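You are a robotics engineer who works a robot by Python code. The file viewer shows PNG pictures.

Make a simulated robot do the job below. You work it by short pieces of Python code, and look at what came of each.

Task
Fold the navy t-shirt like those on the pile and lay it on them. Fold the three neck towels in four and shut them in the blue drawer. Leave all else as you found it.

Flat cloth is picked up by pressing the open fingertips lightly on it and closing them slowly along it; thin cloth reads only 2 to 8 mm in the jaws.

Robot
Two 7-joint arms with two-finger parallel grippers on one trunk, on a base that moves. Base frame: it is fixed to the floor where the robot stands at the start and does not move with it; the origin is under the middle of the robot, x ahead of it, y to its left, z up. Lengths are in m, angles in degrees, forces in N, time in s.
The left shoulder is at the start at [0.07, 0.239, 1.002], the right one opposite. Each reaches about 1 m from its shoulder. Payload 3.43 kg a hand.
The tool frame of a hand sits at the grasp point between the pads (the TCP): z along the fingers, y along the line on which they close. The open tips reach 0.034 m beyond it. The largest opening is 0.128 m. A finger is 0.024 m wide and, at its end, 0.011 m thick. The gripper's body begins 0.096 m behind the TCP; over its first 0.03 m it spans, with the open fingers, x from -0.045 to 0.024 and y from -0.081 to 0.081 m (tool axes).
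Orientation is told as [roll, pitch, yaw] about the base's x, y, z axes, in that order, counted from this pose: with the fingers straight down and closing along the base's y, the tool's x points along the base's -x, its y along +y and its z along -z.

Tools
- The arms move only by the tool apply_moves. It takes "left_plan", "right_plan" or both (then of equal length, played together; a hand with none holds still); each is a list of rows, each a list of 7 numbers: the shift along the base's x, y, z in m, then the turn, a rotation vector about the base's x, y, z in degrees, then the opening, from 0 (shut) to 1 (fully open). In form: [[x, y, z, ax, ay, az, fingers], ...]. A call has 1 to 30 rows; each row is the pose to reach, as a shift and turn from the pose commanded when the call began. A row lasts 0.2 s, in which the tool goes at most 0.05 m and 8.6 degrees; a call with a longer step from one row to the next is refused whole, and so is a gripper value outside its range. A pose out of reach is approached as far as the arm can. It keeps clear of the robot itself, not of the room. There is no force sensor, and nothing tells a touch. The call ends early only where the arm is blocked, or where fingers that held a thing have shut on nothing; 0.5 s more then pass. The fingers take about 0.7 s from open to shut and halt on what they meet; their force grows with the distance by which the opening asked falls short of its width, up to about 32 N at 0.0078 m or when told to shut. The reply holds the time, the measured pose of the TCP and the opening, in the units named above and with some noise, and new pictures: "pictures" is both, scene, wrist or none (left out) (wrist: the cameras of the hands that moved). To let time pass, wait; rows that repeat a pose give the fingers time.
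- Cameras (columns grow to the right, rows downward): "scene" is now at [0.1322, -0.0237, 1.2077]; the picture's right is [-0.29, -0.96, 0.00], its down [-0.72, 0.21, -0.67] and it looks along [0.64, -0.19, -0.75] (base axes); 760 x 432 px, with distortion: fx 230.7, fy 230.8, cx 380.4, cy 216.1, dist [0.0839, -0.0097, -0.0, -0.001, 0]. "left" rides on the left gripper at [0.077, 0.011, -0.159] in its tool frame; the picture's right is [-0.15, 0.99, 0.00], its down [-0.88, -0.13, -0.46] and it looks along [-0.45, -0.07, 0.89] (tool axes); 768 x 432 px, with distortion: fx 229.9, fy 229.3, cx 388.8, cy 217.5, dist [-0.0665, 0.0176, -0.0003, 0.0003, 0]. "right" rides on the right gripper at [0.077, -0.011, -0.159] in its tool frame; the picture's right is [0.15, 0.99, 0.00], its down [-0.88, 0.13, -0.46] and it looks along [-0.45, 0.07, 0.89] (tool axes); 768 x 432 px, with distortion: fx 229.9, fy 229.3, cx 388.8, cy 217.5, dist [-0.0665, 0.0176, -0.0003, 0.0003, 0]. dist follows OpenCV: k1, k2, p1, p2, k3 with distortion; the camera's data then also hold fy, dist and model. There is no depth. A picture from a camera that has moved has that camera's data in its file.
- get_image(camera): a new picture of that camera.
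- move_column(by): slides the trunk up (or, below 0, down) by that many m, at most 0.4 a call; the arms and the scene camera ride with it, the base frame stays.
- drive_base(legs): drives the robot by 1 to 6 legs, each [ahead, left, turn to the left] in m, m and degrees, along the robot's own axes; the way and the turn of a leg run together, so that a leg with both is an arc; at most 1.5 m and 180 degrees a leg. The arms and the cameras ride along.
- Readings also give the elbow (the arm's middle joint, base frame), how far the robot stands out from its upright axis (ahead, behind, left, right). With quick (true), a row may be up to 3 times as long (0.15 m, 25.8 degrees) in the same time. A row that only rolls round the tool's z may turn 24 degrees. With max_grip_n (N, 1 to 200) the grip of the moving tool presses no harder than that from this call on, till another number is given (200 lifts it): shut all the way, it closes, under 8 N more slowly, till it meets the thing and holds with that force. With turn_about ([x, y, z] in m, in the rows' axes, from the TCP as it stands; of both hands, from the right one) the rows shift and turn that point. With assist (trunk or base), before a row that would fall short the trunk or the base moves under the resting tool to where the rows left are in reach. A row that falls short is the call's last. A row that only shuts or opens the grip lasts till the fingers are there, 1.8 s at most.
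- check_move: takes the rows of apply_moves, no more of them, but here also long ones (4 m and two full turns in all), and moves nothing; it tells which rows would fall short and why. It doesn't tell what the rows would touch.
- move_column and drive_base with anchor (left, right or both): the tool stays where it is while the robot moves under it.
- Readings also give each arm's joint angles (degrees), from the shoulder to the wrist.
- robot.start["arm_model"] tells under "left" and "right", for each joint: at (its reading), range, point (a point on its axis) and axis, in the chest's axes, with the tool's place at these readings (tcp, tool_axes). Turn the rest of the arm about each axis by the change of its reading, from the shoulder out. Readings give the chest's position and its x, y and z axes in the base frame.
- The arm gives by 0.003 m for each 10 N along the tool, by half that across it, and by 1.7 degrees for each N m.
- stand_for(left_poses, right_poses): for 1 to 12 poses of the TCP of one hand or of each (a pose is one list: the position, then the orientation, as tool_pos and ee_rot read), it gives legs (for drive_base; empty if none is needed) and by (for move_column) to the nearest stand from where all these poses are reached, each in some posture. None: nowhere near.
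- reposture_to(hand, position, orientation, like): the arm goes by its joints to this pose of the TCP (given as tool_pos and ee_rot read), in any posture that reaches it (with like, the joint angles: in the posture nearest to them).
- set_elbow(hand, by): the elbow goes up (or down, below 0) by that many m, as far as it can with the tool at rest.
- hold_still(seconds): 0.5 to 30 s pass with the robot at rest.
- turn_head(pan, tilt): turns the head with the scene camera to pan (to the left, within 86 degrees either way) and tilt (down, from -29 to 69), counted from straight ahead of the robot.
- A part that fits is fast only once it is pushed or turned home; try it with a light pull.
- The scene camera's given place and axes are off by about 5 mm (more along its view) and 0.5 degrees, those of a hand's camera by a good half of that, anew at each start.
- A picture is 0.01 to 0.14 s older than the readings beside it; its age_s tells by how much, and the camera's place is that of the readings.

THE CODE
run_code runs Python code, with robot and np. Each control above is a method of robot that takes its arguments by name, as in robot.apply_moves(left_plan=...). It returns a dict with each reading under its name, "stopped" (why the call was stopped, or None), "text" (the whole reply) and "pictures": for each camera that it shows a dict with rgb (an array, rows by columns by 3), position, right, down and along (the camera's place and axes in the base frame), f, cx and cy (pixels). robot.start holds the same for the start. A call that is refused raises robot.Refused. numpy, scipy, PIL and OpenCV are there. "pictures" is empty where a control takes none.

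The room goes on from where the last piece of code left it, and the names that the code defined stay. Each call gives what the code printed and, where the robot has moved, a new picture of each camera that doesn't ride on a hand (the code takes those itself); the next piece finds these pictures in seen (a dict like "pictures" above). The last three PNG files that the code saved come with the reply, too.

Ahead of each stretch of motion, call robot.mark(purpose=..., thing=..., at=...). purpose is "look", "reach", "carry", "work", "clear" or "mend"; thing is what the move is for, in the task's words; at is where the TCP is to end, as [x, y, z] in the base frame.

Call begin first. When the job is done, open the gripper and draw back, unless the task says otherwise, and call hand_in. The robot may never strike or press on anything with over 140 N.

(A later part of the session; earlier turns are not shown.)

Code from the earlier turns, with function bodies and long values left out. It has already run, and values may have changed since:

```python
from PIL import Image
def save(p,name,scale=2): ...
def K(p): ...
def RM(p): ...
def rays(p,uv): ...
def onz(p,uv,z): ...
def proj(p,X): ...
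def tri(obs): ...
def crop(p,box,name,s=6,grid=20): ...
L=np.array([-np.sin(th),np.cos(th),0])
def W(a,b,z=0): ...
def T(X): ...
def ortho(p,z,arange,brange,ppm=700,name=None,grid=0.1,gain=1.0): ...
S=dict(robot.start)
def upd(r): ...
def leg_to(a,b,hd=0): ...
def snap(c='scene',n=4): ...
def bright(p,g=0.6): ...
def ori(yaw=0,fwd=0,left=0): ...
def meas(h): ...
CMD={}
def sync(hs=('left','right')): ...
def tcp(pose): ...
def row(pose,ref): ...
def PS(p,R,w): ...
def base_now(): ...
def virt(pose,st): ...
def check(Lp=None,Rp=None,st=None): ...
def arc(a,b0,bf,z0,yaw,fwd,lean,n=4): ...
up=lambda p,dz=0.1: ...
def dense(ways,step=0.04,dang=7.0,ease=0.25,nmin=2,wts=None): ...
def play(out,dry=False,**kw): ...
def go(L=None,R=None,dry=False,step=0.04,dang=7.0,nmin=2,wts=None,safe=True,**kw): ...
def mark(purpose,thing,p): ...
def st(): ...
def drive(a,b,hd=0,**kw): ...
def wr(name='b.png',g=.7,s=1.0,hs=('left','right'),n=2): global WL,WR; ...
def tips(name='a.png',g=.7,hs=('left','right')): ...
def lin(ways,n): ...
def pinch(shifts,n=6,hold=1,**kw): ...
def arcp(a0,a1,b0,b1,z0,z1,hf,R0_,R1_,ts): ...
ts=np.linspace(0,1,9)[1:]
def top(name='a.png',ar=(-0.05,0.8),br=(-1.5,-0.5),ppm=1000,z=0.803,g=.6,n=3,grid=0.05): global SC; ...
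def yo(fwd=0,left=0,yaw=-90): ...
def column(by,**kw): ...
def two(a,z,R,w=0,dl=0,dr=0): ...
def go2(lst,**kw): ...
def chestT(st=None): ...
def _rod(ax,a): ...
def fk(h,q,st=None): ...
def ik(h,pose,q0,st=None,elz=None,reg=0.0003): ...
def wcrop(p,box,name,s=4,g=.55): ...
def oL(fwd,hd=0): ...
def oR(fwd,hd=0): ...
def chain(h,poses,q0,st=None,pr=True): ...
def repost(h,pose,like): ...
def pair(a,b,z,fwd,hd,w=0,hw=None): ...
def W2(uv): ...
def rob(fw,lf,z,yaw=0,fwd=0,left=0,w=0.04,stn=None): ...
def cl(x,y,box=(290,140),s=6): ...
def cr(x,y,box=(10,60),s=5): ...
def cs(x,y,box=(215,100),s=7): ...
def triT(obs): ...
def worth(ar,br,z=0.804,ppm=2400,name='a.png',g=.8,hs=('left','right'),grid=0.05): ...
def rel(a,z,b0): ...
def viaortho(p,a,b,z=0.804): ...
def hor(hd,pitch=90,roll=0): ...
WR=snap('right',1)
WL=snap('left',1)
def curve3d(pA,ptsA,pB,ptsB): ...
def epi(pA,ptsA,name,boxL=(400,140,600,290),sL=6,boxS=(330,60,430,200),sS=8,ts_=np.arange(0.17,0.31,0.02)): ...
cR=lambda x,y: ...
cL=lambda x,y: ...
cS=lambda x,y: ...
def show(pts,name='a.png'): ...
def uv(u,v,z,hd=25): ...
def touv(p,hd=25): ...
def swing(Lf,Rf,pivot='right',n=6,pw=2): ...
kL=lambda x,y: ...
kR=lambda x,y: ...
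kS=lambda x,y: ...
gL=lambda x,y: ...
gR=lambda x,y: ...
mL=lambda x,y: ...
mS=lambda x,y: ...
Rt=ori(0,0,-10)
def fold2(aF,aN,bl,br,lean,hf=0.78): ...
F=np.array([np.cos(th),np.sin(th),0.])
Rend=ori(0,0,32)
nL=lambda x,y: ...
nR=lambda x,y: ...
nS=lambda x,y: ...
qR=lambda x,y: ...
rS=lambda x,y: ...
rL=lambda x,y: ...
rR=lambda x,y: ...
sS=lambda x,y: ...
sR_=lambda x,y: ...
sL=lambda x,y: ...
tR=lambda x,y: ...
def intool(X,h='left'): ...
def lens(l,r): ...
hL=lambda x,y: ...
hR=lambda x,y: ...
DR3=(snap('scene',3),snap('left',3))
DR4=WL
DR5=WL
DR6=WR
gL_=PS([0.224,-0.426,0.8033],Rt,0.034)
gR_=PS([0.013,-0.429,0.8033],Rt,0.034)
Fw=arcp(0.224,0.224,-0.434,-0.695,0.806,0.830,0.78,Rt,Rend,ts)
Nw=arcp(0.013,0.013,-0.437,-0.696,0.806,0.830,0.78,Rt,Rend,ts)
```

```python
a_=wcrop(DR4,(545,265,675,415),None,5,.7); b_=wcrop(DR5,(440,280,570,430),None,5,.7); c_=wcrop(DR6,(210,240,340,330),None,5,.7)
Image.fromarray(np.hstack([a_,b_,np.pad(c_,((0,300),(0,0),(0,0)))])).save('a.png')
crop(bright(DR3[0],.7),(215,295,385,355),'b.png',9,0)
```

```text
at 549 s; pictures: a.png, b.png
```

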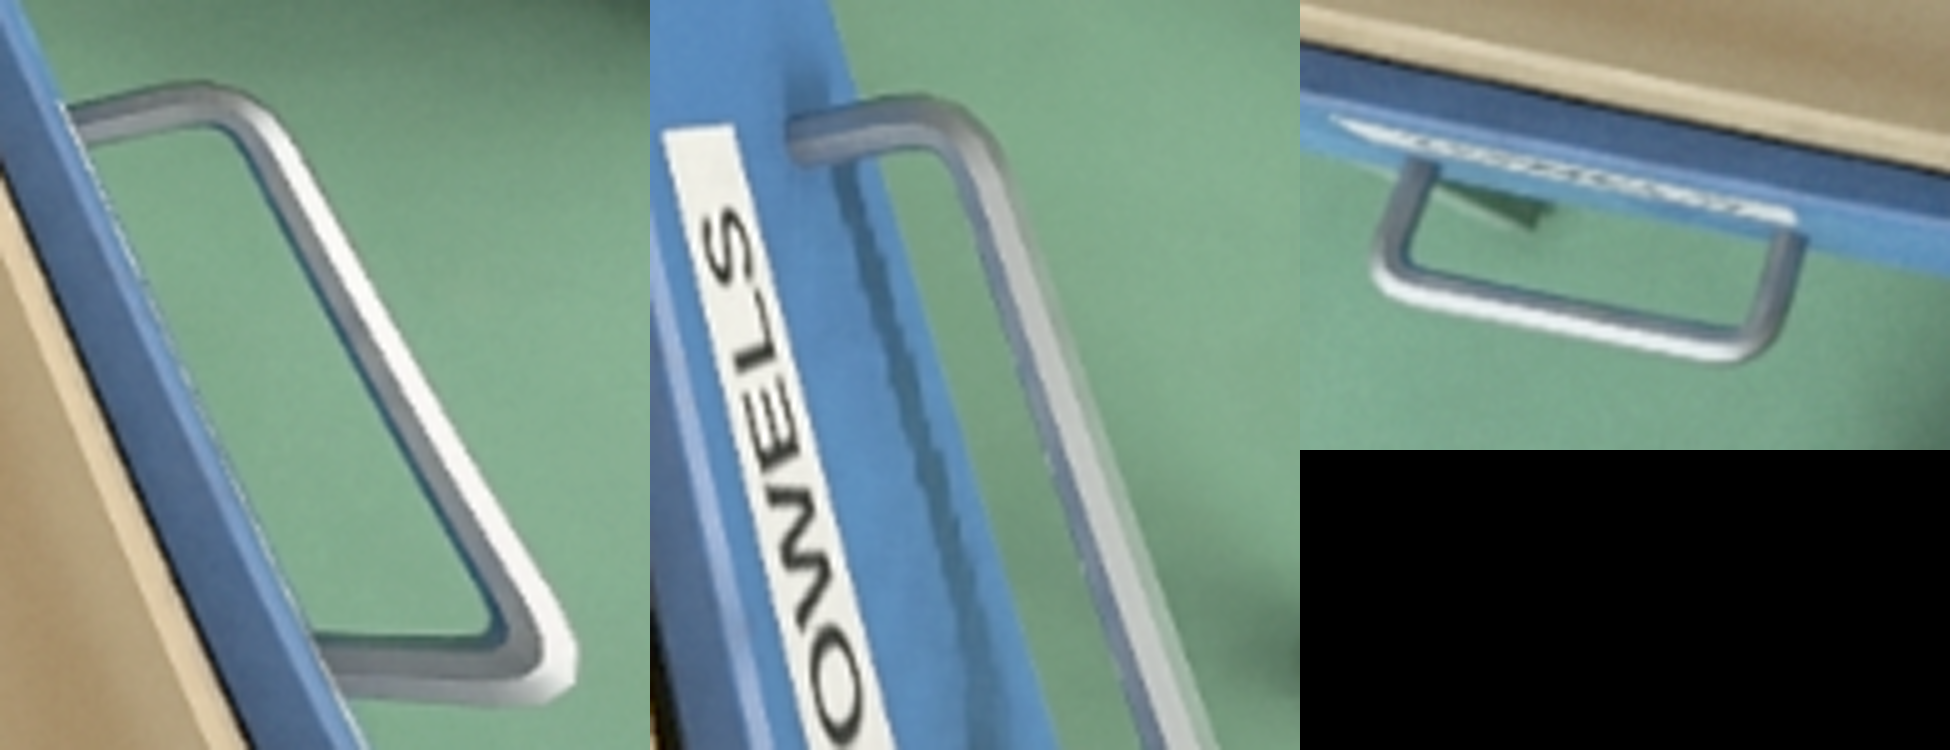

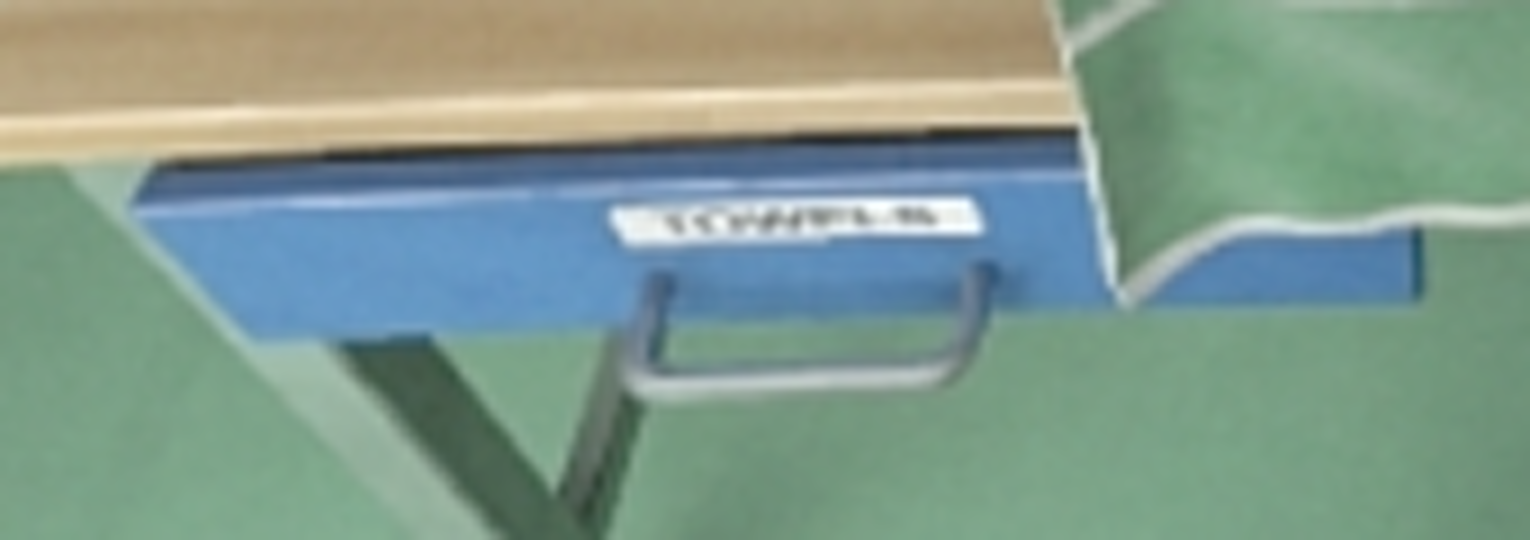

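```python
d4=lambda x,y: cl(x,y,(545,265),5); d5=lambda x,y: cl(x-650,y,(440,280),5); d6=lambda x,y: cl(x-1300,y,(210,240),5); d3=lambda x,y: cs(x,y,(215,295),9)
print('right bend',triT([(DR4,d4(232,112)),(DR5,d5(955,128)),(DR6,d6(1755,338)),(DR3[0],d3(955,365))]))
print('left bend',triT([(DR4,d4(538,665)),(DR6,d6(1390,275)),(DR3[0],d3(645,380))]))
print('right foot',triT([(DR5,d5(800,140)),(DR6,d6(1785,240)),(DR3[0],d3(985,272))]))
# bar line: planes through the bar in each view
def barline(views):
    A=[];b=[]
    for p,u1,u2 in views:
        n=np.cross(rays(p,u1)[0],rays(p,u2)[0]); n/=np.linalg.norm(n); nt=np.array([n@F,n@L,n[2]]); o=T(p['position'])
        A.append([nt[0],nt[2]]); b.append(nt@o-nt[1]*(-0.29))
    x,res,_,_=np.linalg.lstsq(np.array(A),np.array(b),rcond=None); return x,np.array(A)@x-np.array(b)
print('bar a,z',barline([(DR4,d4(280,185),d4(510,590)),(DR5,d5(985,210),d5(1180,730)),(DR6,d6(1430,293),d6(1710,343)),(DR3[0],d3(690,384),d3(910,376))]))
def ona(p,uv,a):
    d=rays(p,uv)[0]; o=T(p['position']); dt=np.array([d@F,d@L,d[2]]); return (o+dt*(a-o[0])/dt[0]).round(3)
for q in ((132,208),(255,340),(1418,298),(700,185)): print(q,ona(DR3[0],d3(*q),-0.024))
```

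```text
right bend (array([-0.0519, -0.3443,  0.6818]), [3.2, 2.1, -3.5, 2.3, -0.5, 0.9, -1.6, -0.3])
left bend (array([-0.0541, -0.2272,  0.6809]), [3.5, 6.7, -2.2, 0.7, -2.7, 0.2])
right foot (array([-0.0188, -0.3492,  0.6864]), [-3.8, 3.2, -2.6, 1.2, -1.8, -0.9])
bar a,z (array([-0.0564,  0.6913]), array([-0.0011, -0.0041, -0.0019, -0.0033]))
(132, 208) [-0.024 -0.075  0.77 ]
(255, 340) [-0.024 -0.075  0.658]
(1418, 298) [-0.024 -0.523  0.659]
(700, 185) [-0.024 -0.268  0.769]
at 549 s; pictures: none, as the robot has not moved
```

```python
def seq_ok(h,poses,stn,q0):
    q=np.array(q0,float); worst=0; qs=[]
    for p in poses:
        q,e,el=ik(h,p,q,st=stn); worst=max(worst,e); qs.append(q.round().astype(int).tolist())
    return round(worst,3),qs
def o_(h,f,hd=0): return oL(f,hd) if h=='left' else oR(f,hd)
def pull(h): return [PS([a,-0.288,0.682],o_(h,65),0.03) for a in (-0.10,-0.04,-0.15,-0.26,-0.38)]
def job(h,b0,b1): return [PS([-0.07,b0,0.83],o_(h,82),0.08),PS([-0.007,b0,0.808],o_(h,86),0.08),PS([0.0,b0,0.95],o_(h,55),0),PS([-0.03,b0,1.10],o_(h,20),0),PS([-0.06,b1,1.08],o_(h,10),0),PS([-0.06,b1,0.93],o_(h,10),0),PS([-0.2,b1,0.78],o_(h,15),0),PS([-0.31,b1,0.69],o_(h,15),0)]
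for stn in ((-0.68,-0.50,0,1.22),(-0.68,-0.60,0,1.22),(-0.68,-0.60,0,1.304),(-0.66,-0.70,0,1.22)):
    print('STAND',stn)
    for nm,h,ps in (('pullL','left',pull('left')),('greenL','left',job('left',-0.635,-0.2)),('yellowL','left',job('left',-0.85,-0.4)),('greenR','right',job('right',-0.635,-0.4)),('yellowR','right',job('right',-0.85,-0.4)),('whiteR','right',job('right',-1.115,-0.4))):
        rest=[rob(0.5,-0.3 if h=='left' else 0.3,1.05,0,20,0,stn=stn)]*len(ps)
        c=check(ps,None,stn) if h=='left' else check(None,ps,stn)
        print('  ',nm,c['text'][:170])
```

```text
STAND (-0.68, -0.5, 0, 1.22)
   pullL every row is in reach
   greenL left hand would fall short: row 1, 2, 3, 4, 5, 6, 7, 8 (row 1: the arm would meet the other arm; short by 0.043 m and 58.0 degrees; another posture of the arm reaches the
   yellowL left hand would fall short: row 1, 2, 3, 4, 5 (row 1: the arm would meet the robot's body; short by 0.232 m and 87.0 degrees; another posture of the arm reaches the last 
   greenR right hand would fall short: row 3, 4, 5, 6, 7, 8 (row 3: the arm would meet the other arm; short by 0.117 m and 26.0 degrees; another posture of the arm reaches the last
   yellowR right hand would fall short: row 7, 8 (row 7: the arm would meet the other arm; short by 0.195 m and 5.0 degrees; another posture of the arm reaches the last pose; with a
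   whiteR right hand would fall short: row 7, 8 (row 7: the arm would meet the other arm; short by 0.195 m and 5.0 degrees; another posture of the arm reaches the last pose; with a
STAND (-0.68, -0.6, 0, 1.22)
   pullL every row is in reach
   greenL left hand would fall short: row 1, 2, 3, 4 (row 1: the arm would meet the other arm; short by 0.049 m and 59.0 degrees; another posture of the arm reaches the last pose; 
   yellowL left hand would fall short: row 1, 2, 3 (row 1: the arm would meet the robot's body; short by 0.128 m and 75.0 degrees; another posture of the arm reaches the last pose; 
   greenR right hand would fall short: row 3, 4, 5, 6, 7, 8 (row 3: the arm would meet the other arm; short by 0.092 m and 19.0 degrees; another posture of the arm reaches the last
   yellowR right hand would fall short: row 3, 4, 5, 6, 7, 8 (row 3: the arm would meet the other arm; short by 0.134 m and 30.0 degrees; another posture of the arm reaches the last
   whiteR right hand would fall short: row 7, 8 (row 7: the arm would meet the other arm; short by 0.113 m and 3.0 degrees; another posture of the arm reaches the last pose; with a
STAND (-0.68, -0.6, 0, 1.304)
   pullL every row is in reach
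   greenL left hand would fall short: row 1, 2, 3, 4 (row 1: the arm would meet the other arm; short by 0.035 m and 57.0 degrees; another posture of the arm reaches the last pose; 
   yellowL left hand would fall short: row 1, 2, 3, 4 (row 1: the arm would meet the robot's body; short by 0.133 m and 83.0 degrees; another posture of the arm reaches the last pos
   greenR right hand would fall short: row 3, 4, 5, 6, 7, 8 (row 3: the arm would meet the other arm; short by 0.023 m and 4.0 degrees; another posture of the arm reaches the last 
   yellowR right hand would fall short: row 3, 4, 5, 6, 7, 8 (row 3: the arm would meet the other arm; short by 0.075 m and 16.0 degrees; another posture of the arm reaches the last
   whiteR right hand would fall short: row 7, 8 (row 7: the arm would meet the other arm; short by 0.197 m and 5.0 degrees; another posture of the arm reaches the last pose; with a
STAND (-0.66, -0.7, 0, 1.22)
   pullL every row is in reach
   greenL left hand would fall short: row 1, 2, 3 (row 1: the arm would meet the other arm; short by 0.096 m and 57.0 degrees; another posture of the arm reaches the last pose; wit
   yellowL left hand would fall short: row 1, 2, 3, 4, 5, 6, 7, 8 (row 1: the arm would meet the other arm; short by 0.052 m and 60.0 degrees; another posture of the arm reaches the
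   greenR right hand would fall short: row 3, 4, 5, 6, 7, 8 (row 3: the arm would meet the other arm; short by 0.067 m and 14.0 degrees; no clear posture reaches the last pose from
   yellowR right hand would fall short: row 3, 4, 5, 6, 7, 8 (row 3: the arm would meet the other arm; short by 0.122 m and 27.0 degrees; no clear posture reaches the last pose from
   whiteR right hand would fall short: row 5, 6, 7, 8 (row 5: the arm would meet the robot's body; short by 0.036 m and 0.0 degrees; no clear posture reaches the last pose from her
at 561 s; pictures: scene
```

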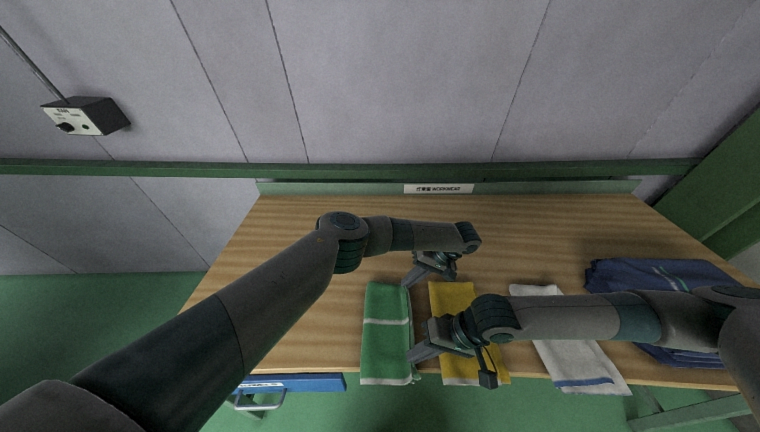

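```python
pl,pr=CMD['left'][0],CMD['right'][0]
o1=[PS(p+[0,-0.002,0.002],ori(0,0,27),0.024) for p in (pl,pr)]
o2=[PS(p+[0,-0.026,0.008],ori(0,0,20),0.028) for p in (pl,pr)]
o3=[PS(p+[0,-0.022,0.07],ori(0,0,12),0.03) for p in (pl,pr)]
endL=PS([0.20,-0.37,0.96],oL(45),0.035); endR=PS([0.22,-0.86,0.98],oR(45),0.035)
go([o2[0],o3[0],endL],[o2[1],o3[1],endR],wts=[2.5,1,1],dry=True)
mark('clear','green neck towel',o3[0])
go([o1[0]],[o1[1]],nmin=3)
go([o2[0],o3[0],endL],[o2[1],o3[1],endR],wts=[2.5,1,1]); st()
top('a.png',ar=(-0.12,0.35),br=(-1.25,-0.45),ppm=1600); wr(n=2)
```

```text
30 rows: every row is in reach
left tip [ 0.2    -0.3705  0.9599] cmd-meas mm [-0.   0.5  0.1] dir [ 0.71 -0.   -0.71] w 0.033 j [90.8, 52.9, -126.4, 142.2, 14.4, -78.1, 18.6]
right tip [ 0.2202 -0.8597  0.9796] cmd-meas mm [-0.2 -0.3  0.4] dir [ 0.7  -0.   -0.71] w 0.0335 j [97.6, 46.9, -129.2, 141.0, 20.4, -78.1, 23.0]
base [-0.348 -0.626  0.4    1.305] t 574.2 stopped None
at 574 s; pictures: scene, a.png, b.png
```

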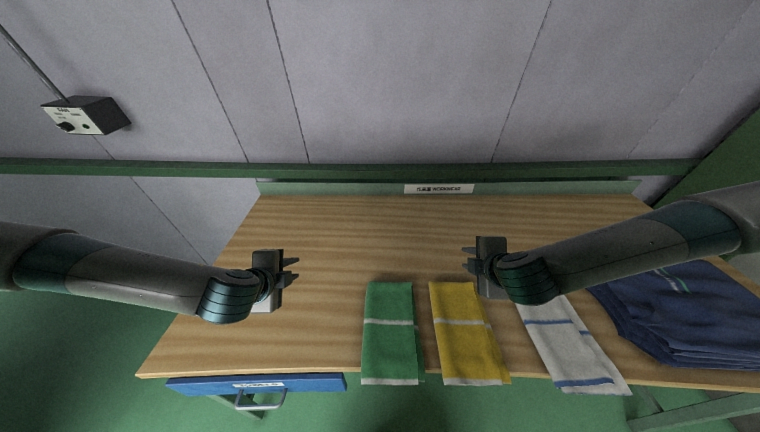

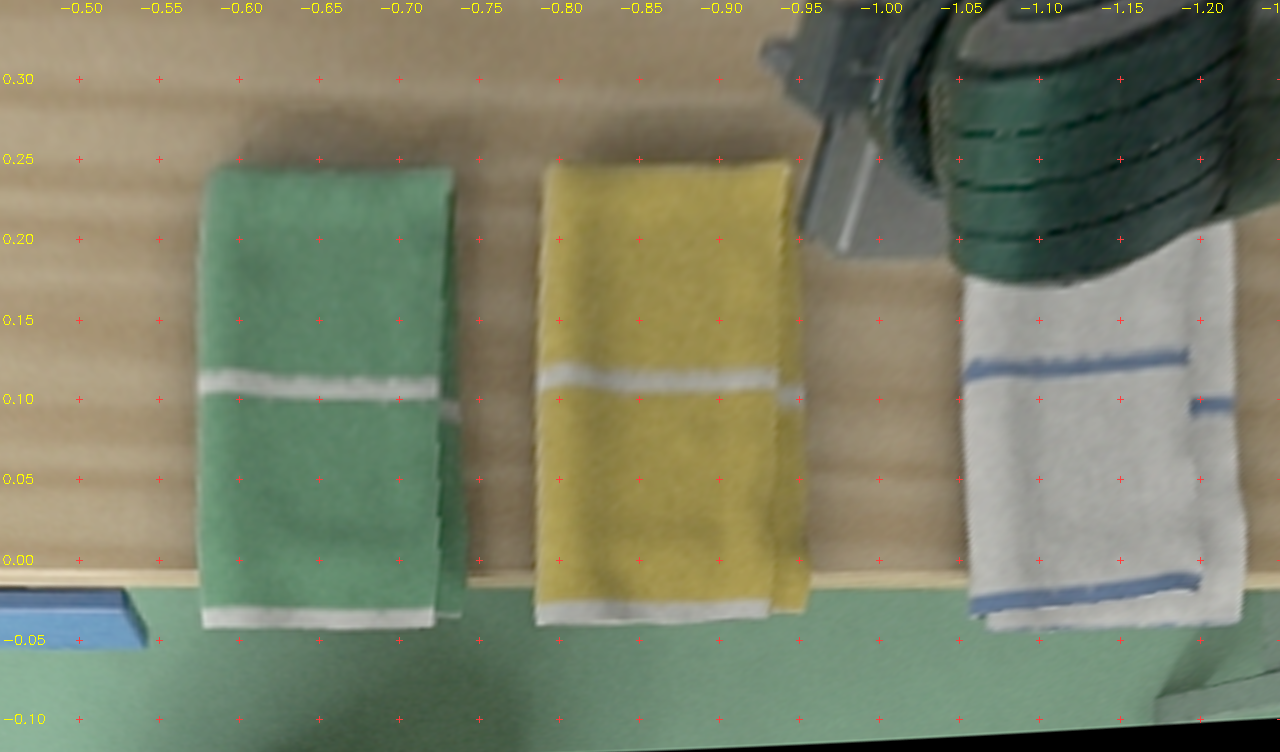

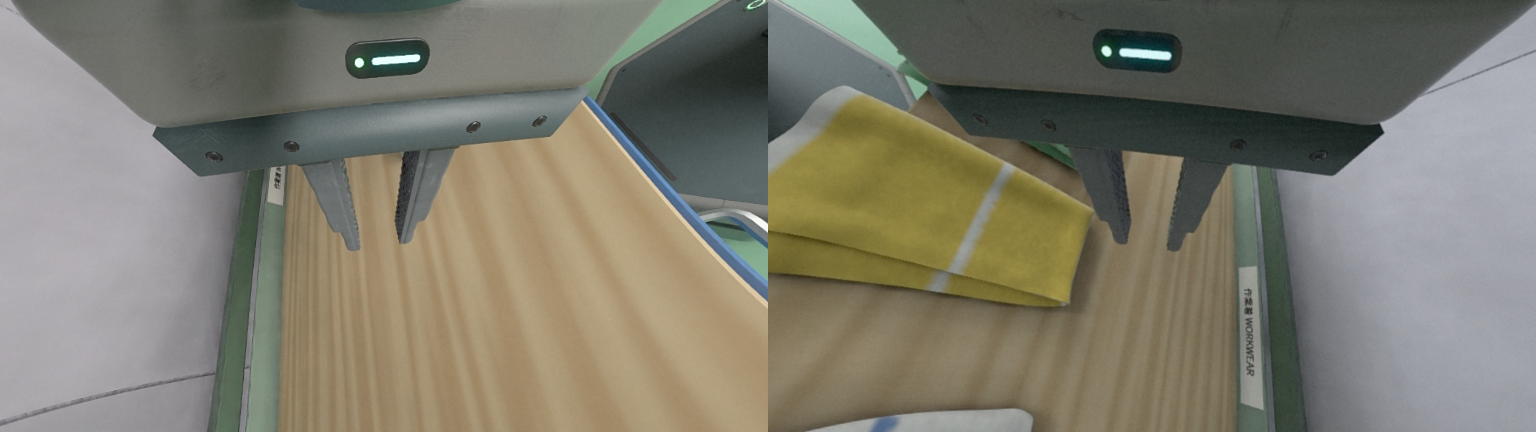

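```python
def parked(h,stn):
    s=1 if h=='left' else -1
    return PS(rob(0.52,s*0.46,1.0,stn=stn)[0],o_(h,40,stn[2]),0.035)
for stn in ((-0.68,-0.50,0,1.304),(-0.68,-0.60,0,1.304),(-0.68,-0.60,0,1.22),(-0.68,-0.55,10,1.304)):
    print('STAND',stn)
    for nm,h,ps in (('pullL','left',pull('left')),('greenL','left',job('left',-0.64,-0.2)),('greenR','right',job('right',-0.64,-0.2)),('yellowR','right',job('right',-0.85,-0.4)),('whiteR','right',job('right',-1.115,-0.3))):
        o='right' if h=='left' else 'left'
        ps=[PS(rob(0.55,0.25 if h=='left' else -0.25,0.96,stn=stn)[0],o_(h,45,stn[2]),0.035)]+ps
        rest=[parked(o,stn)]*len(ps)
        c=check(ps,rest,stn) if h=='left' else check(rest,ps,stn)
        print('  ',nm,c['text'][:170])
```

```text
STAND (-0.68, -0.5, 0, 1.304)
   pullL every row is in reach
   greenL every row is in reach
   greenR right hand would fall short: row 6, 7, 8, 9 (row 6: joint 2 at its end (1 is at the shoulder); short by 0.026 m and 1.0 degrees; no clear posture reaches the last pose fr
   yellowR every row is in reach
   whiteR every row is in reach
STAND (-0.68, -0.6, 0, 1.304)
   pullL every row is in reach
   greenL every row is in reach
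   greenR right hand would fall short: row 6, 7, 8, 9 (row 6: joint 2 at its end (1 is at the shoulder); short by 0.124 m and 3.0 degrees; no clear posture reaches the last pose fr
   yellowR every row is in reach
   whiteR right hand would fall short: row 6, 7, 8, 9 (row 6: joint 2 at its end (1 is at the shoulder); short by 0.027 m and 0.0 degrees; no clear posture reaches the last pose fr
STAND (-0.68, -0.6, 0, 1.22)
   pullL left hand would fall short: row 1, 2 (row 1: joint 4 at its end (1 is at the shoulder); short by 0.054 m and 0.0 degrees; another posture of the arm reaches the last pose
   greenL left hand would fall short: row 1, 2 (row 1: joint 4 at its end (1 is at the shoulder); short by 0.054 m and 0.0 degrees; another posture of the arm reaches the last pose
   greenR right hand would fall short: row 1, 2, 6, 7, 8, 9 (row 1: joint 4 at its end (1 is at the shoulder); short by 0.033 m and 0.0 degrees; no clear posture reaches the last p
   yellowR right hand would fall short: row 1, 2 (row 1: joint 4 at its end (1 is at the shoulder); short by 0.033 m and 0.0 degrees; another posture of the arm reaches the last pos
   whiteR right hand would fall short: row 1, 2, 6, 7, 8, 9 (row 1: joint 4 at its end (1 is at the shoulder); short by 0.033 m and 0.0 degrees; no clear posture reaches the last p
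STAND (-0.68, -0.55, 10, 1.304)
   pullL every row is in reach
   greenL every row is in reach
   greenR right hand would fall short: row 7, 8, 9 (row 7: joint 2 at its end (1 is at the shoulder); short by 0.005 m and 0.0 degrees; no clear posture reaches the last pose from 
   yellowR every row is in reach
   whiteR every row is in reach
at 574 s; pictures: scene
```

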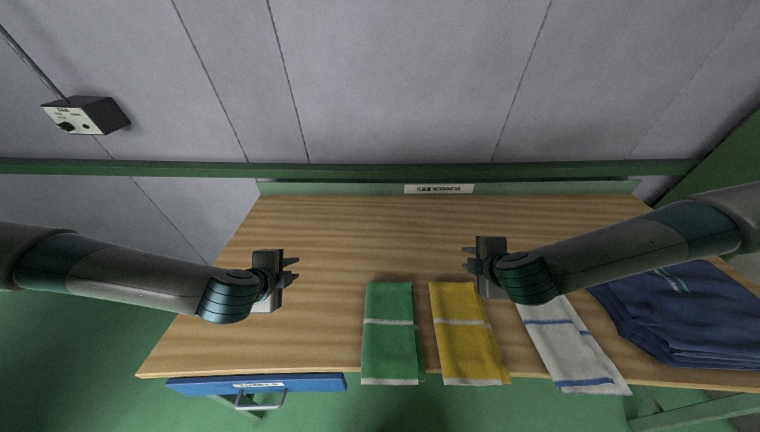

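```python
BAR=np.array([-0.057,-0.288,0.688])
Rh_=oL(65); dh=Rh_.apply([0,0,1])
pre=PS(BAR-0.05*dh,Rh_,0.04)
mark('reach','blue drawer',pre)
drive(-0.68,-0.52,0); st()
go(L=[PS([-0.15,-0.28,0.82],oL(56),0.04),pre]); st()
wr(n=3,hs=('left',)); SC=snap('scene',3)
wcrop(WL,(280,140,520,400),'a.png',4,.7); crop(bright(SC,.7),(230,220,430,330),'c.png',7,0)
```

```text
left tip [-0.126  -0.2699  0.9606] cmd-meas mm [0. 0. 0.] dir [ 0.71 -0.01 -0.71] w 0.033 j [90.8, 52.9, -126.4, 142.3, 14.3, -78.1, 18.6]
right tip [-0.1113 -0.7594  0.9806] cmd-meas mm [0. 0. 0.] dir [ 0.71 -0.01 -0.71] w 0.0335 j [97.5, 47.1, -129.2, 141.2, 20.0, -78.2, 23.1]
base [-0.671 -0.52  -0.3    1.305] t 576.9 stopped None
left tip [-0.1022 -0.2887  0.7087] cmd-meas mm [-0.1  0.7  0.5] dir [ 0.91  0.   -0.42] w 0.0389 j [50.1, 37.0, -124.0, 100.7, -33.1, -79.4, 39.4]
right tip [-0.1104 -0.76    0.98  ] cmd-meas mm [-0.9  0.6  0.6] dir [ 0.7  -0.01 -0.71] w 0.0335 j [97.5, 47.1, -129.2, 141.1, 20.1, -78.1, 23.1]
base [-0.671 -0.52  -0.3    1.305] t 579.3 stopped None
at 579 s; pictures: scene, b.png, a.png, c.png
```

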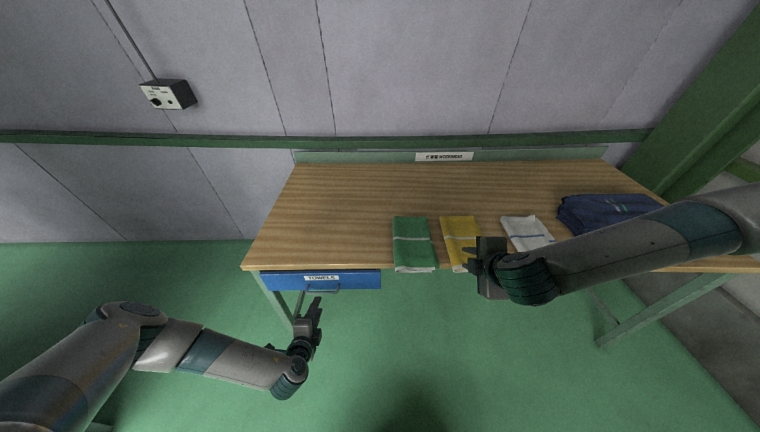

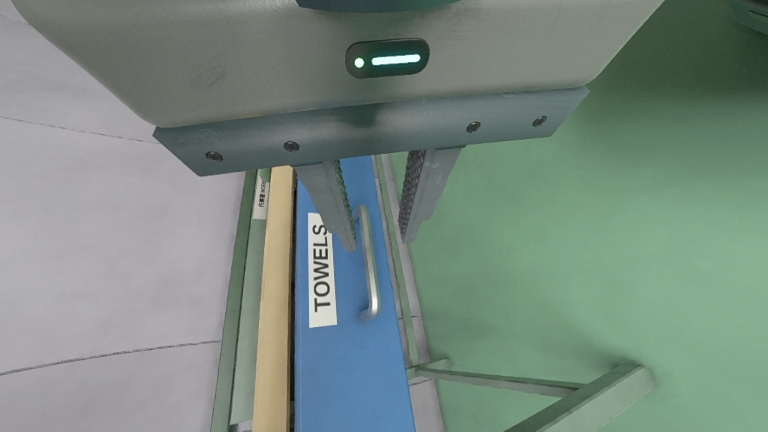

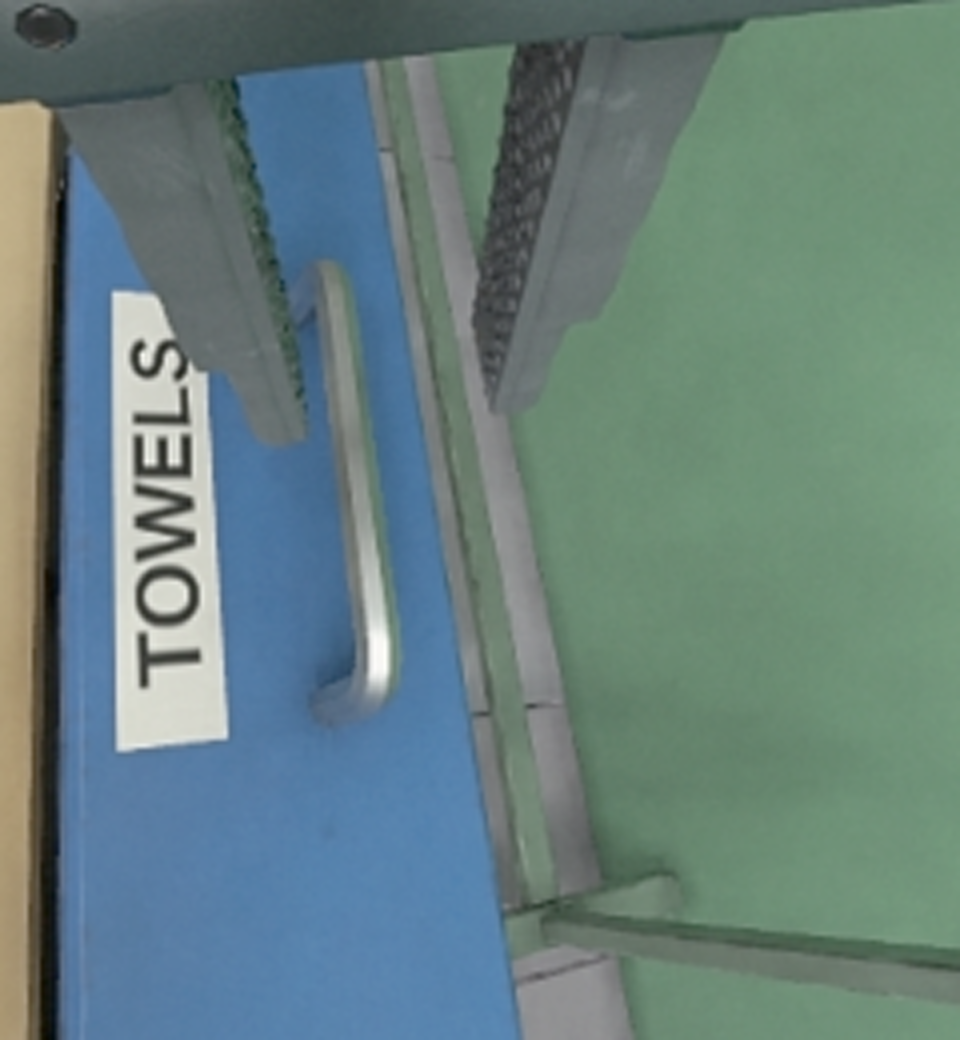

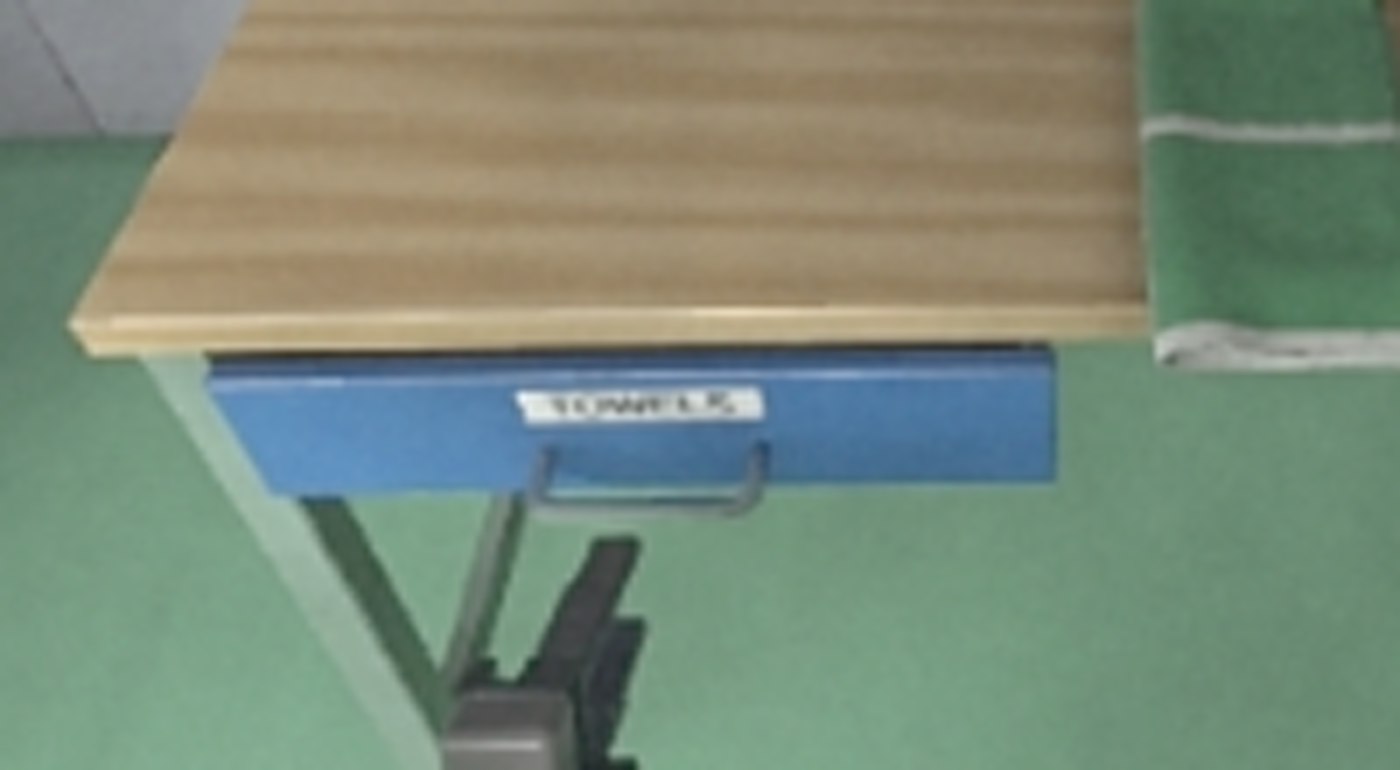

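```python
d7=lambda x,y: cl(x,y,(280,140),4); d8=lambda x,y: cs(x,y,(230,220),7)
print(barline([(WL,d7(335,310),d7(377,650)),(DR6,d6(1430,293),d6(1710,343))]))
print(barline([(WL,d7(335,310),d7(377,650)),(DR4,d4(280,185),d4(510,590))]))
print(barline([(WL,d7(335,310),d7(377,650)),(DR5,d5(985,210),d5(1180,730))]))
print(barline([(WL,d7(335,310),d7(377,650)),(SC,d8(570,513),d8(720,511))]))
for a_ in (-0.05,-0.056,-0.062): print(ona(WL,d7(328,272),a_),ona(WL,d7(378,690),a_))
print('label',[ona(WL,d7(*q),-0.02) for q in ((112,292),(117,750),(228,738))],[ona(SC,d8(*q),-0.02) for q in ((762,390),(517,394),(530,424))])
print('foot',ona(WL,d7(328,708),-0.02), 'panel top/bottom',ona(WL,d7(80,600),-0.02),ona(WL,d7(455,600),-0.02))
```

```text
(array([-0.0585,  0.7013]), array([0., 0.]))
(array([-0.0547,  0.6996]), array([0., 0.]))
(array([-0.0549,  0.6996]), array([ 0., -0.]))
(array([-0.0677,  0.7056]), array([ 0., -0.]))
[-0.05  -0.346  0.698] [-0.05  -0.226  0.699]
[-0.056 -0.342  0.701] [-0.056 -0.226  0.702]
[-0.062 -0.338  0.703] [-0.062 -0.226  0.704]
label [array([-0.02 , -0.349,  0.757]), array([-0.02 , -0.221,  0.757]), array([-0.02 , -0.221,  0.729])] [array([-0.02 , -0.363,  0.747]), array([-0.02 , -0.23 ,  0.747]), array([-0.02 , -0.231,  0.717])]
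foot [-0.02  -0.225  0.701] panel top/bottom [-0.02  -0.258  0.766] [-0.02  -0.251  0.655]
at 579 s; pictures: none, as the robot has not moved
```

```python
BAR=np.array([-0.0555,-0.285,0.700])
g=PS(BAR+0.019*dh,Rh_,0.03)
mark('reach','blue drawer',g)
go(L=[PS(BAR-0.02*dh,Rh_,0.032),g],step=0.02)
pinch({'left':[0,0,0]},n=3,hold=2); st()
p0=CMD['left'][0].copy()
g2=PS(p0+[-0.22,0,0],Rh_,0)
mark('work','blue drawer',g2)
r=go(L=[PS(p0+[-0.02,0,0],Rh_,0),g2],step=0.022,wts=[3,1]); st()
wr(n=2,hs=('left',)); SC=snap('scene',3); crop(bright(SC,.7),(210,230,430,380),'c.png',6,0)
```

```text
left tip [-0.0374 -0.2849  0.6903] cmd-meas mm [-0.9 -0.1  1.7] dir [ 0.9   0.   -0.43] w 0.0117 j [52.0, 34.1, -122.1, 90.1, -30.4, -70.3, 41.7]
right tip [-0.1102 -0.7598  0.9801] cmd-meas mm [-1.1  0.3  0.5] dir [ 0.7  -0.01 -0.71] w 0.0335 j [97.5, 47.1, -129.2, 141.2, 20.1, -78.2, 23.1]
base [-0.671 -0.52  -0.3    1.305] t 582.0 stopped None
left tip [-0.25   -0.2842  0.69  ] cmd-meas mm [-8.3 -0.8  1.9] dir [ 0.91  0.   -0.42] w 0.0117 j [33.4, 40.6, -121.4, 107.4, -47.4, -90.8, 35.7]
right tip [-0.1095 -0.7597  0.9798] cmd-meas mm [-1.8  0.3  0.8] dir [ 0.7  -0.01 -0.71] w 0.0335 j [97.6, 47.1, -129.2, 141.2, 20.1, -78.2, 23.1]
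base [-0.671 -0.52  -0.3    1.305] t 585.5 stopped None
at 586 s; pictures: scene, b.png, c.png
```

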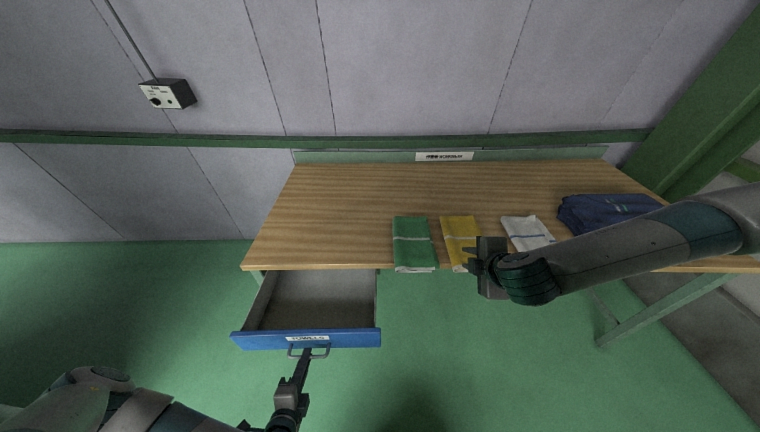

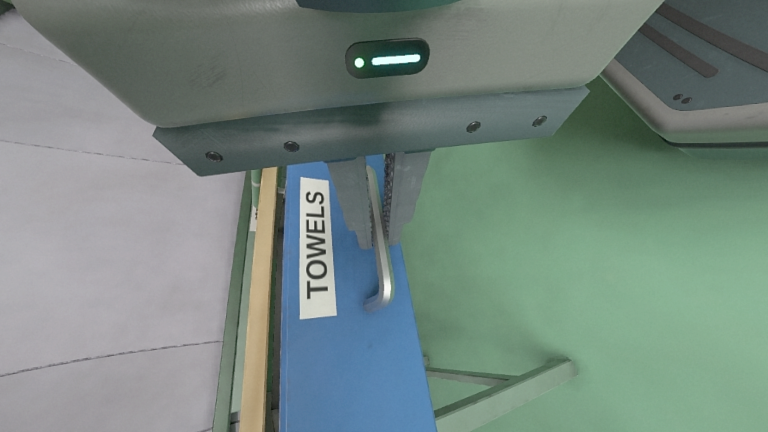

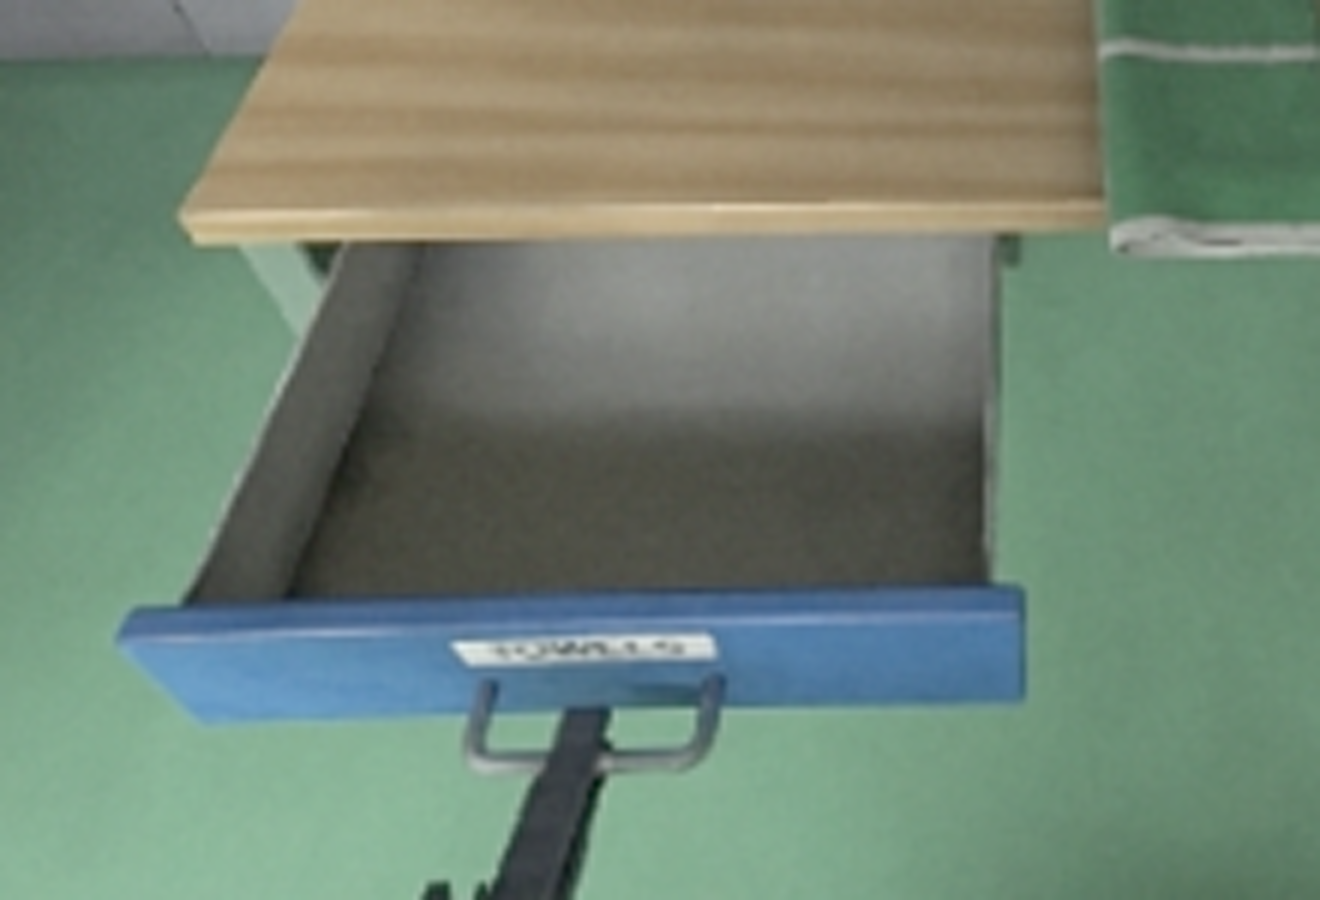

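```python
a0=meas('left')[0][0]
g2=PS(p0+[-0.228,0,0],Rh_,0)
mark('work','blue drawer',g2)
go(L=[g2],step=0.004); st(); print(meas('left')[0][0]-a0)
```

```text
left tip [-0.2576 -0.2842  0.69  ] cmd-meas mm [-8.7 -0.8  1.9] dir [ 0.91  0.   -0.42] w 0.0117 j [32.7, 40.7, -121.4, 107.7, -48.0, -91.4, 35.6]
right tip [-0.1098 -0.7596  0.9796] cmd-meas mm [-1.5  0.2  1. ] dir [ 0.7  -0.01 -0.71] w 0.0335 j [97.6, 47.1, -129.2, 141.2, 20.1, -78.2, 23.1]
base [-0.671 -0.52  -0.3    1.305] t 586.5 stopped None
-0.0075766542467859965
at 587 s; pictures: scene
```

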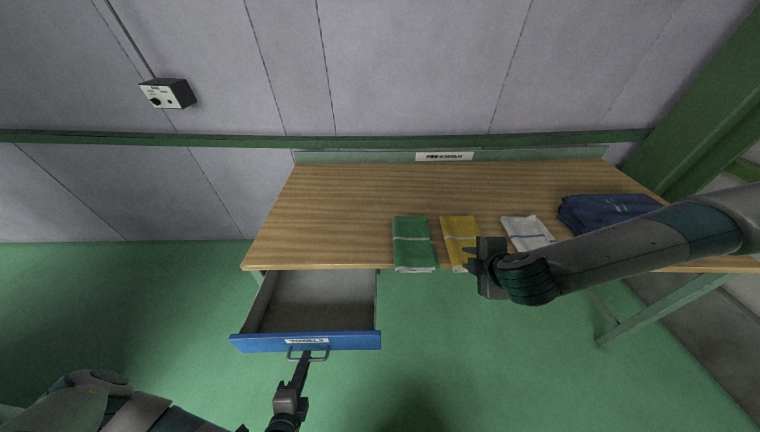

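```python
mark('work','blue drawer',PS(p0+[-0.335,0,0],Rh_,0))
for d_ in (0.258,0.285,0.31,0.335):
    r=go(L=[PS(p0+[-d_,0,0],Rh_,0)],step=0.009)
    lag=meas('left')[0][0]-(p0[0]-d_); print(d_,round(lag,4),S['left_gripper_width'],r['stopped'])
    if lag>0.0125 or r.get('bad'): break
st(); wr(n=2,hs=('left',)); SC=snap('scene',3); crop(bright(SC,.7),(190,230,430,430),'c.png',5,0)
```

```text
0.258 0.0085 0.0117 None
0.285 0.0085 0.0117 None
0.31 0.008 0.0117 None
0.335 0.0083 0.0117 None
left tip [-0.365  -0.2839  0.6898] cmd-meas mm [-8.3 -1.1  2.1] dir [ 0.91  0.01 -0.42] w 0.0117 j [17.9, 42.3, -117.1, 109.3, -59.9, -96.3, 32.3]
right tip [-0.1099 -0.7594  0.98  ] cmd-meas mm [-1.4 -0.   0.6] dir [ 0.7  -0.01 -0.71] w 0.0335 j [97.5, 47.1, -129.2, 141.1, 20.1, -78.1, 23.1]
base [-0.671 -0.52  -0.3    1.305] t 591.2 stopped None
at 591 s; pictures: scene, b.png, c.png
```

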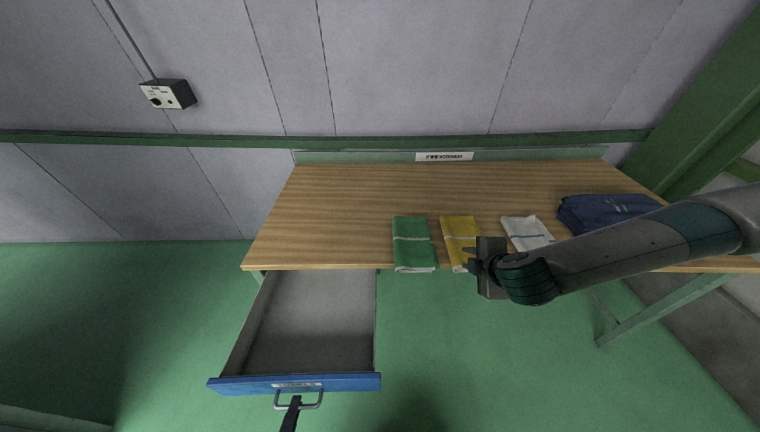

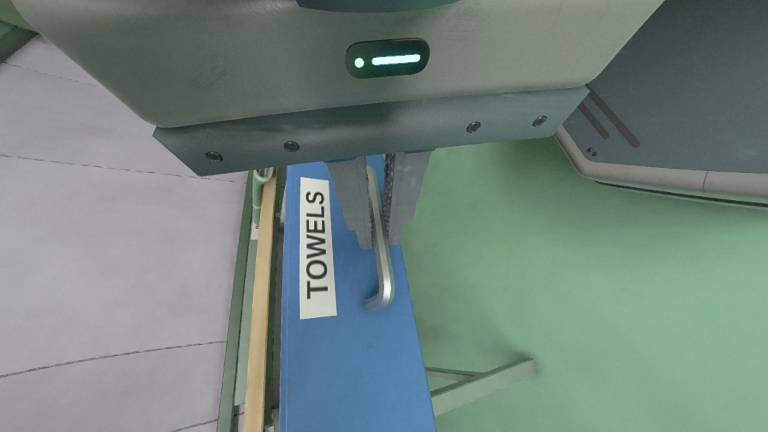

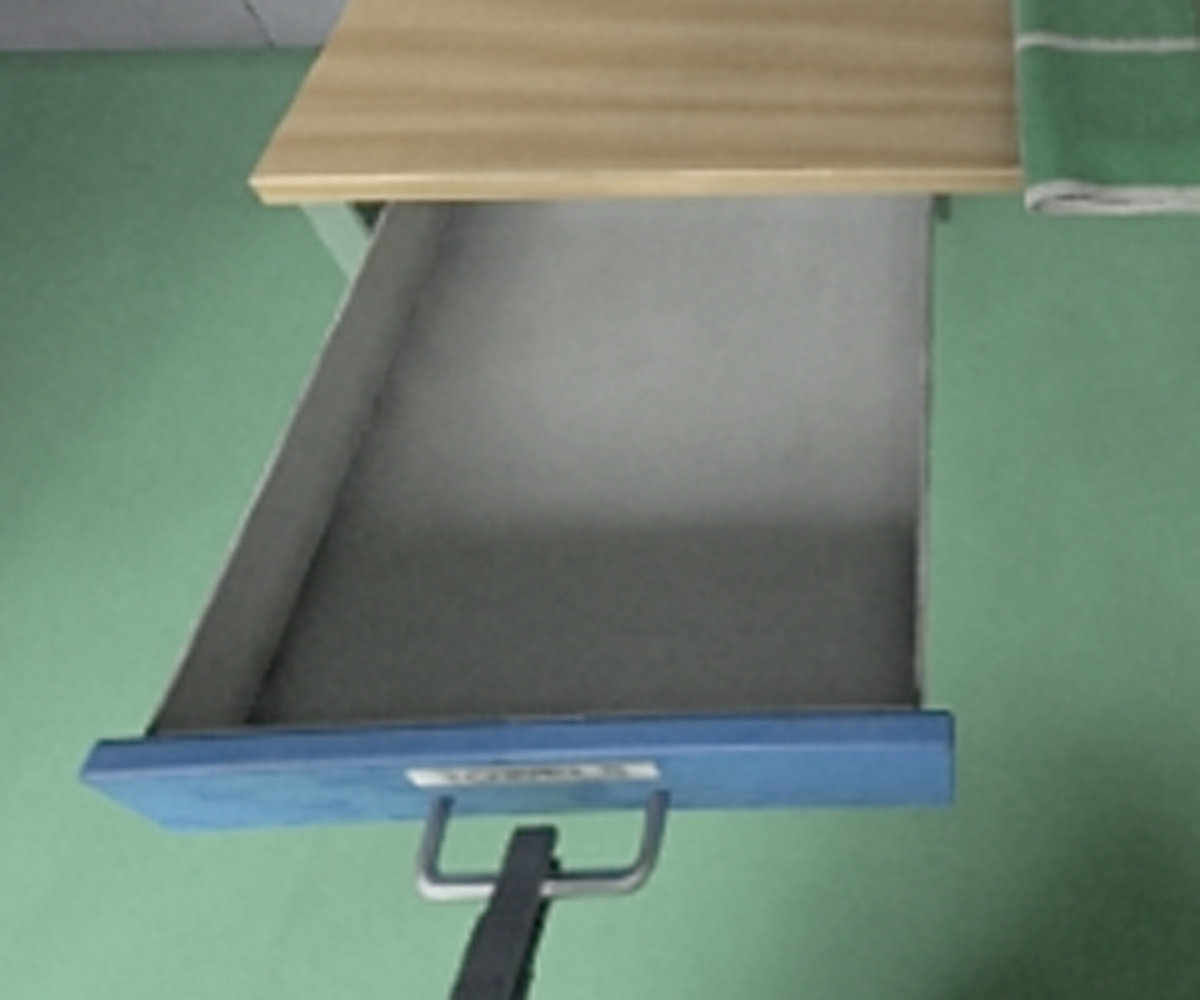

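```python
mark('work','blue drawer',PS(p0+[-0.373,0,0],Rh_,0))
for d_ in (0.354,0.373):
    r=go(L=[PS(p0+[-d_,0,0],Rh_,0)],step=0.008)
    lag=meas('left')[0][0]-(p0[0]-d_); print(d_,round(lag,4),S['left_gripper_width'],r['stopped'])
    if lag>0.0125 or r.get('bad'): break
d9=lambda x,y: cs(x,y,(190,230),5)
def onb(p,uv,b):
    d=rays(p,uv)[0]; o=T(p['position']); dt=np.array([d@F,d@L,d[2]]); return (o+dt*(b-o[1])/dt[1]).round(3)
for z in (0.75,0.76):
    print(z,[T(onz(SC,d9(*q),z)[0]).round(3) for q in ((158,728),(385,210),(918,700),(928,205))])
for b_ in (-0.085,-0.09,-0.095): print(b_,onb(SC,d9(248,720),b_),onb(SC,d9(380,400),b_),onb(SC,d9(450,210),b_))
SC=snap('scene',3); crop(bright(SC,.7),(180,230,430,432),'c.png',5,0); st()
```

```text
0.354 0.0078 0.0117 None
0.373 0.0088 0.0117 None
0.75 [array([-0.326, -0.091,  0.75 ]), array([-0.   , -0.087,  0.75 ]), array([-0.326, -0.503,  0.75 ]), array([-0.002, -0.504,  0.75 ])]
0.76 [array([-0.329, -0.096,  0.76 ]), array([-0.007, -0.093,  0.76 ]), array([-0.328, -0.503,  0.76 ]), array([-0.009, -0.504,  0.76 ])]
-0.085 [-0.297 -0.085  0.647] [-0.096 -0.085  0.642] [ 0.068 -0.085  0.649]
-0.09 [-0.3   -0.09   0.657] [-0.101 -0.09   0.652] [ 0.061 -0.09   0.659]
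-0.095 [-0.302 -0.095  0.667] [-0.106 -0.095  0.662] [ 0.055 -0.095  0.669]
left tip [-0.4025 -0.2839  0.6898] cmd-meas mm [-8.8 -1.1  2.2] dir [ 0.91  0.01 -0.42] w 0.0117 j [12.1, 42.7, -114.8, 108.7, -64.4, -97.0, 31.5]
right tip [-0.1099 -0.7594  0.9799] cmd-meas mm [-1.4 -0.   0.7] dir [ 0.7  -0.01 -0.71] w 0.0335 j [97.5, 47.0, -129.2, 141.0, 20.0, -78.1, 23.1]
base [-0.671 -0.52  -0.3    1.305] t 593.4 stopped None
at 593 s; pictures: scene, c.png
```

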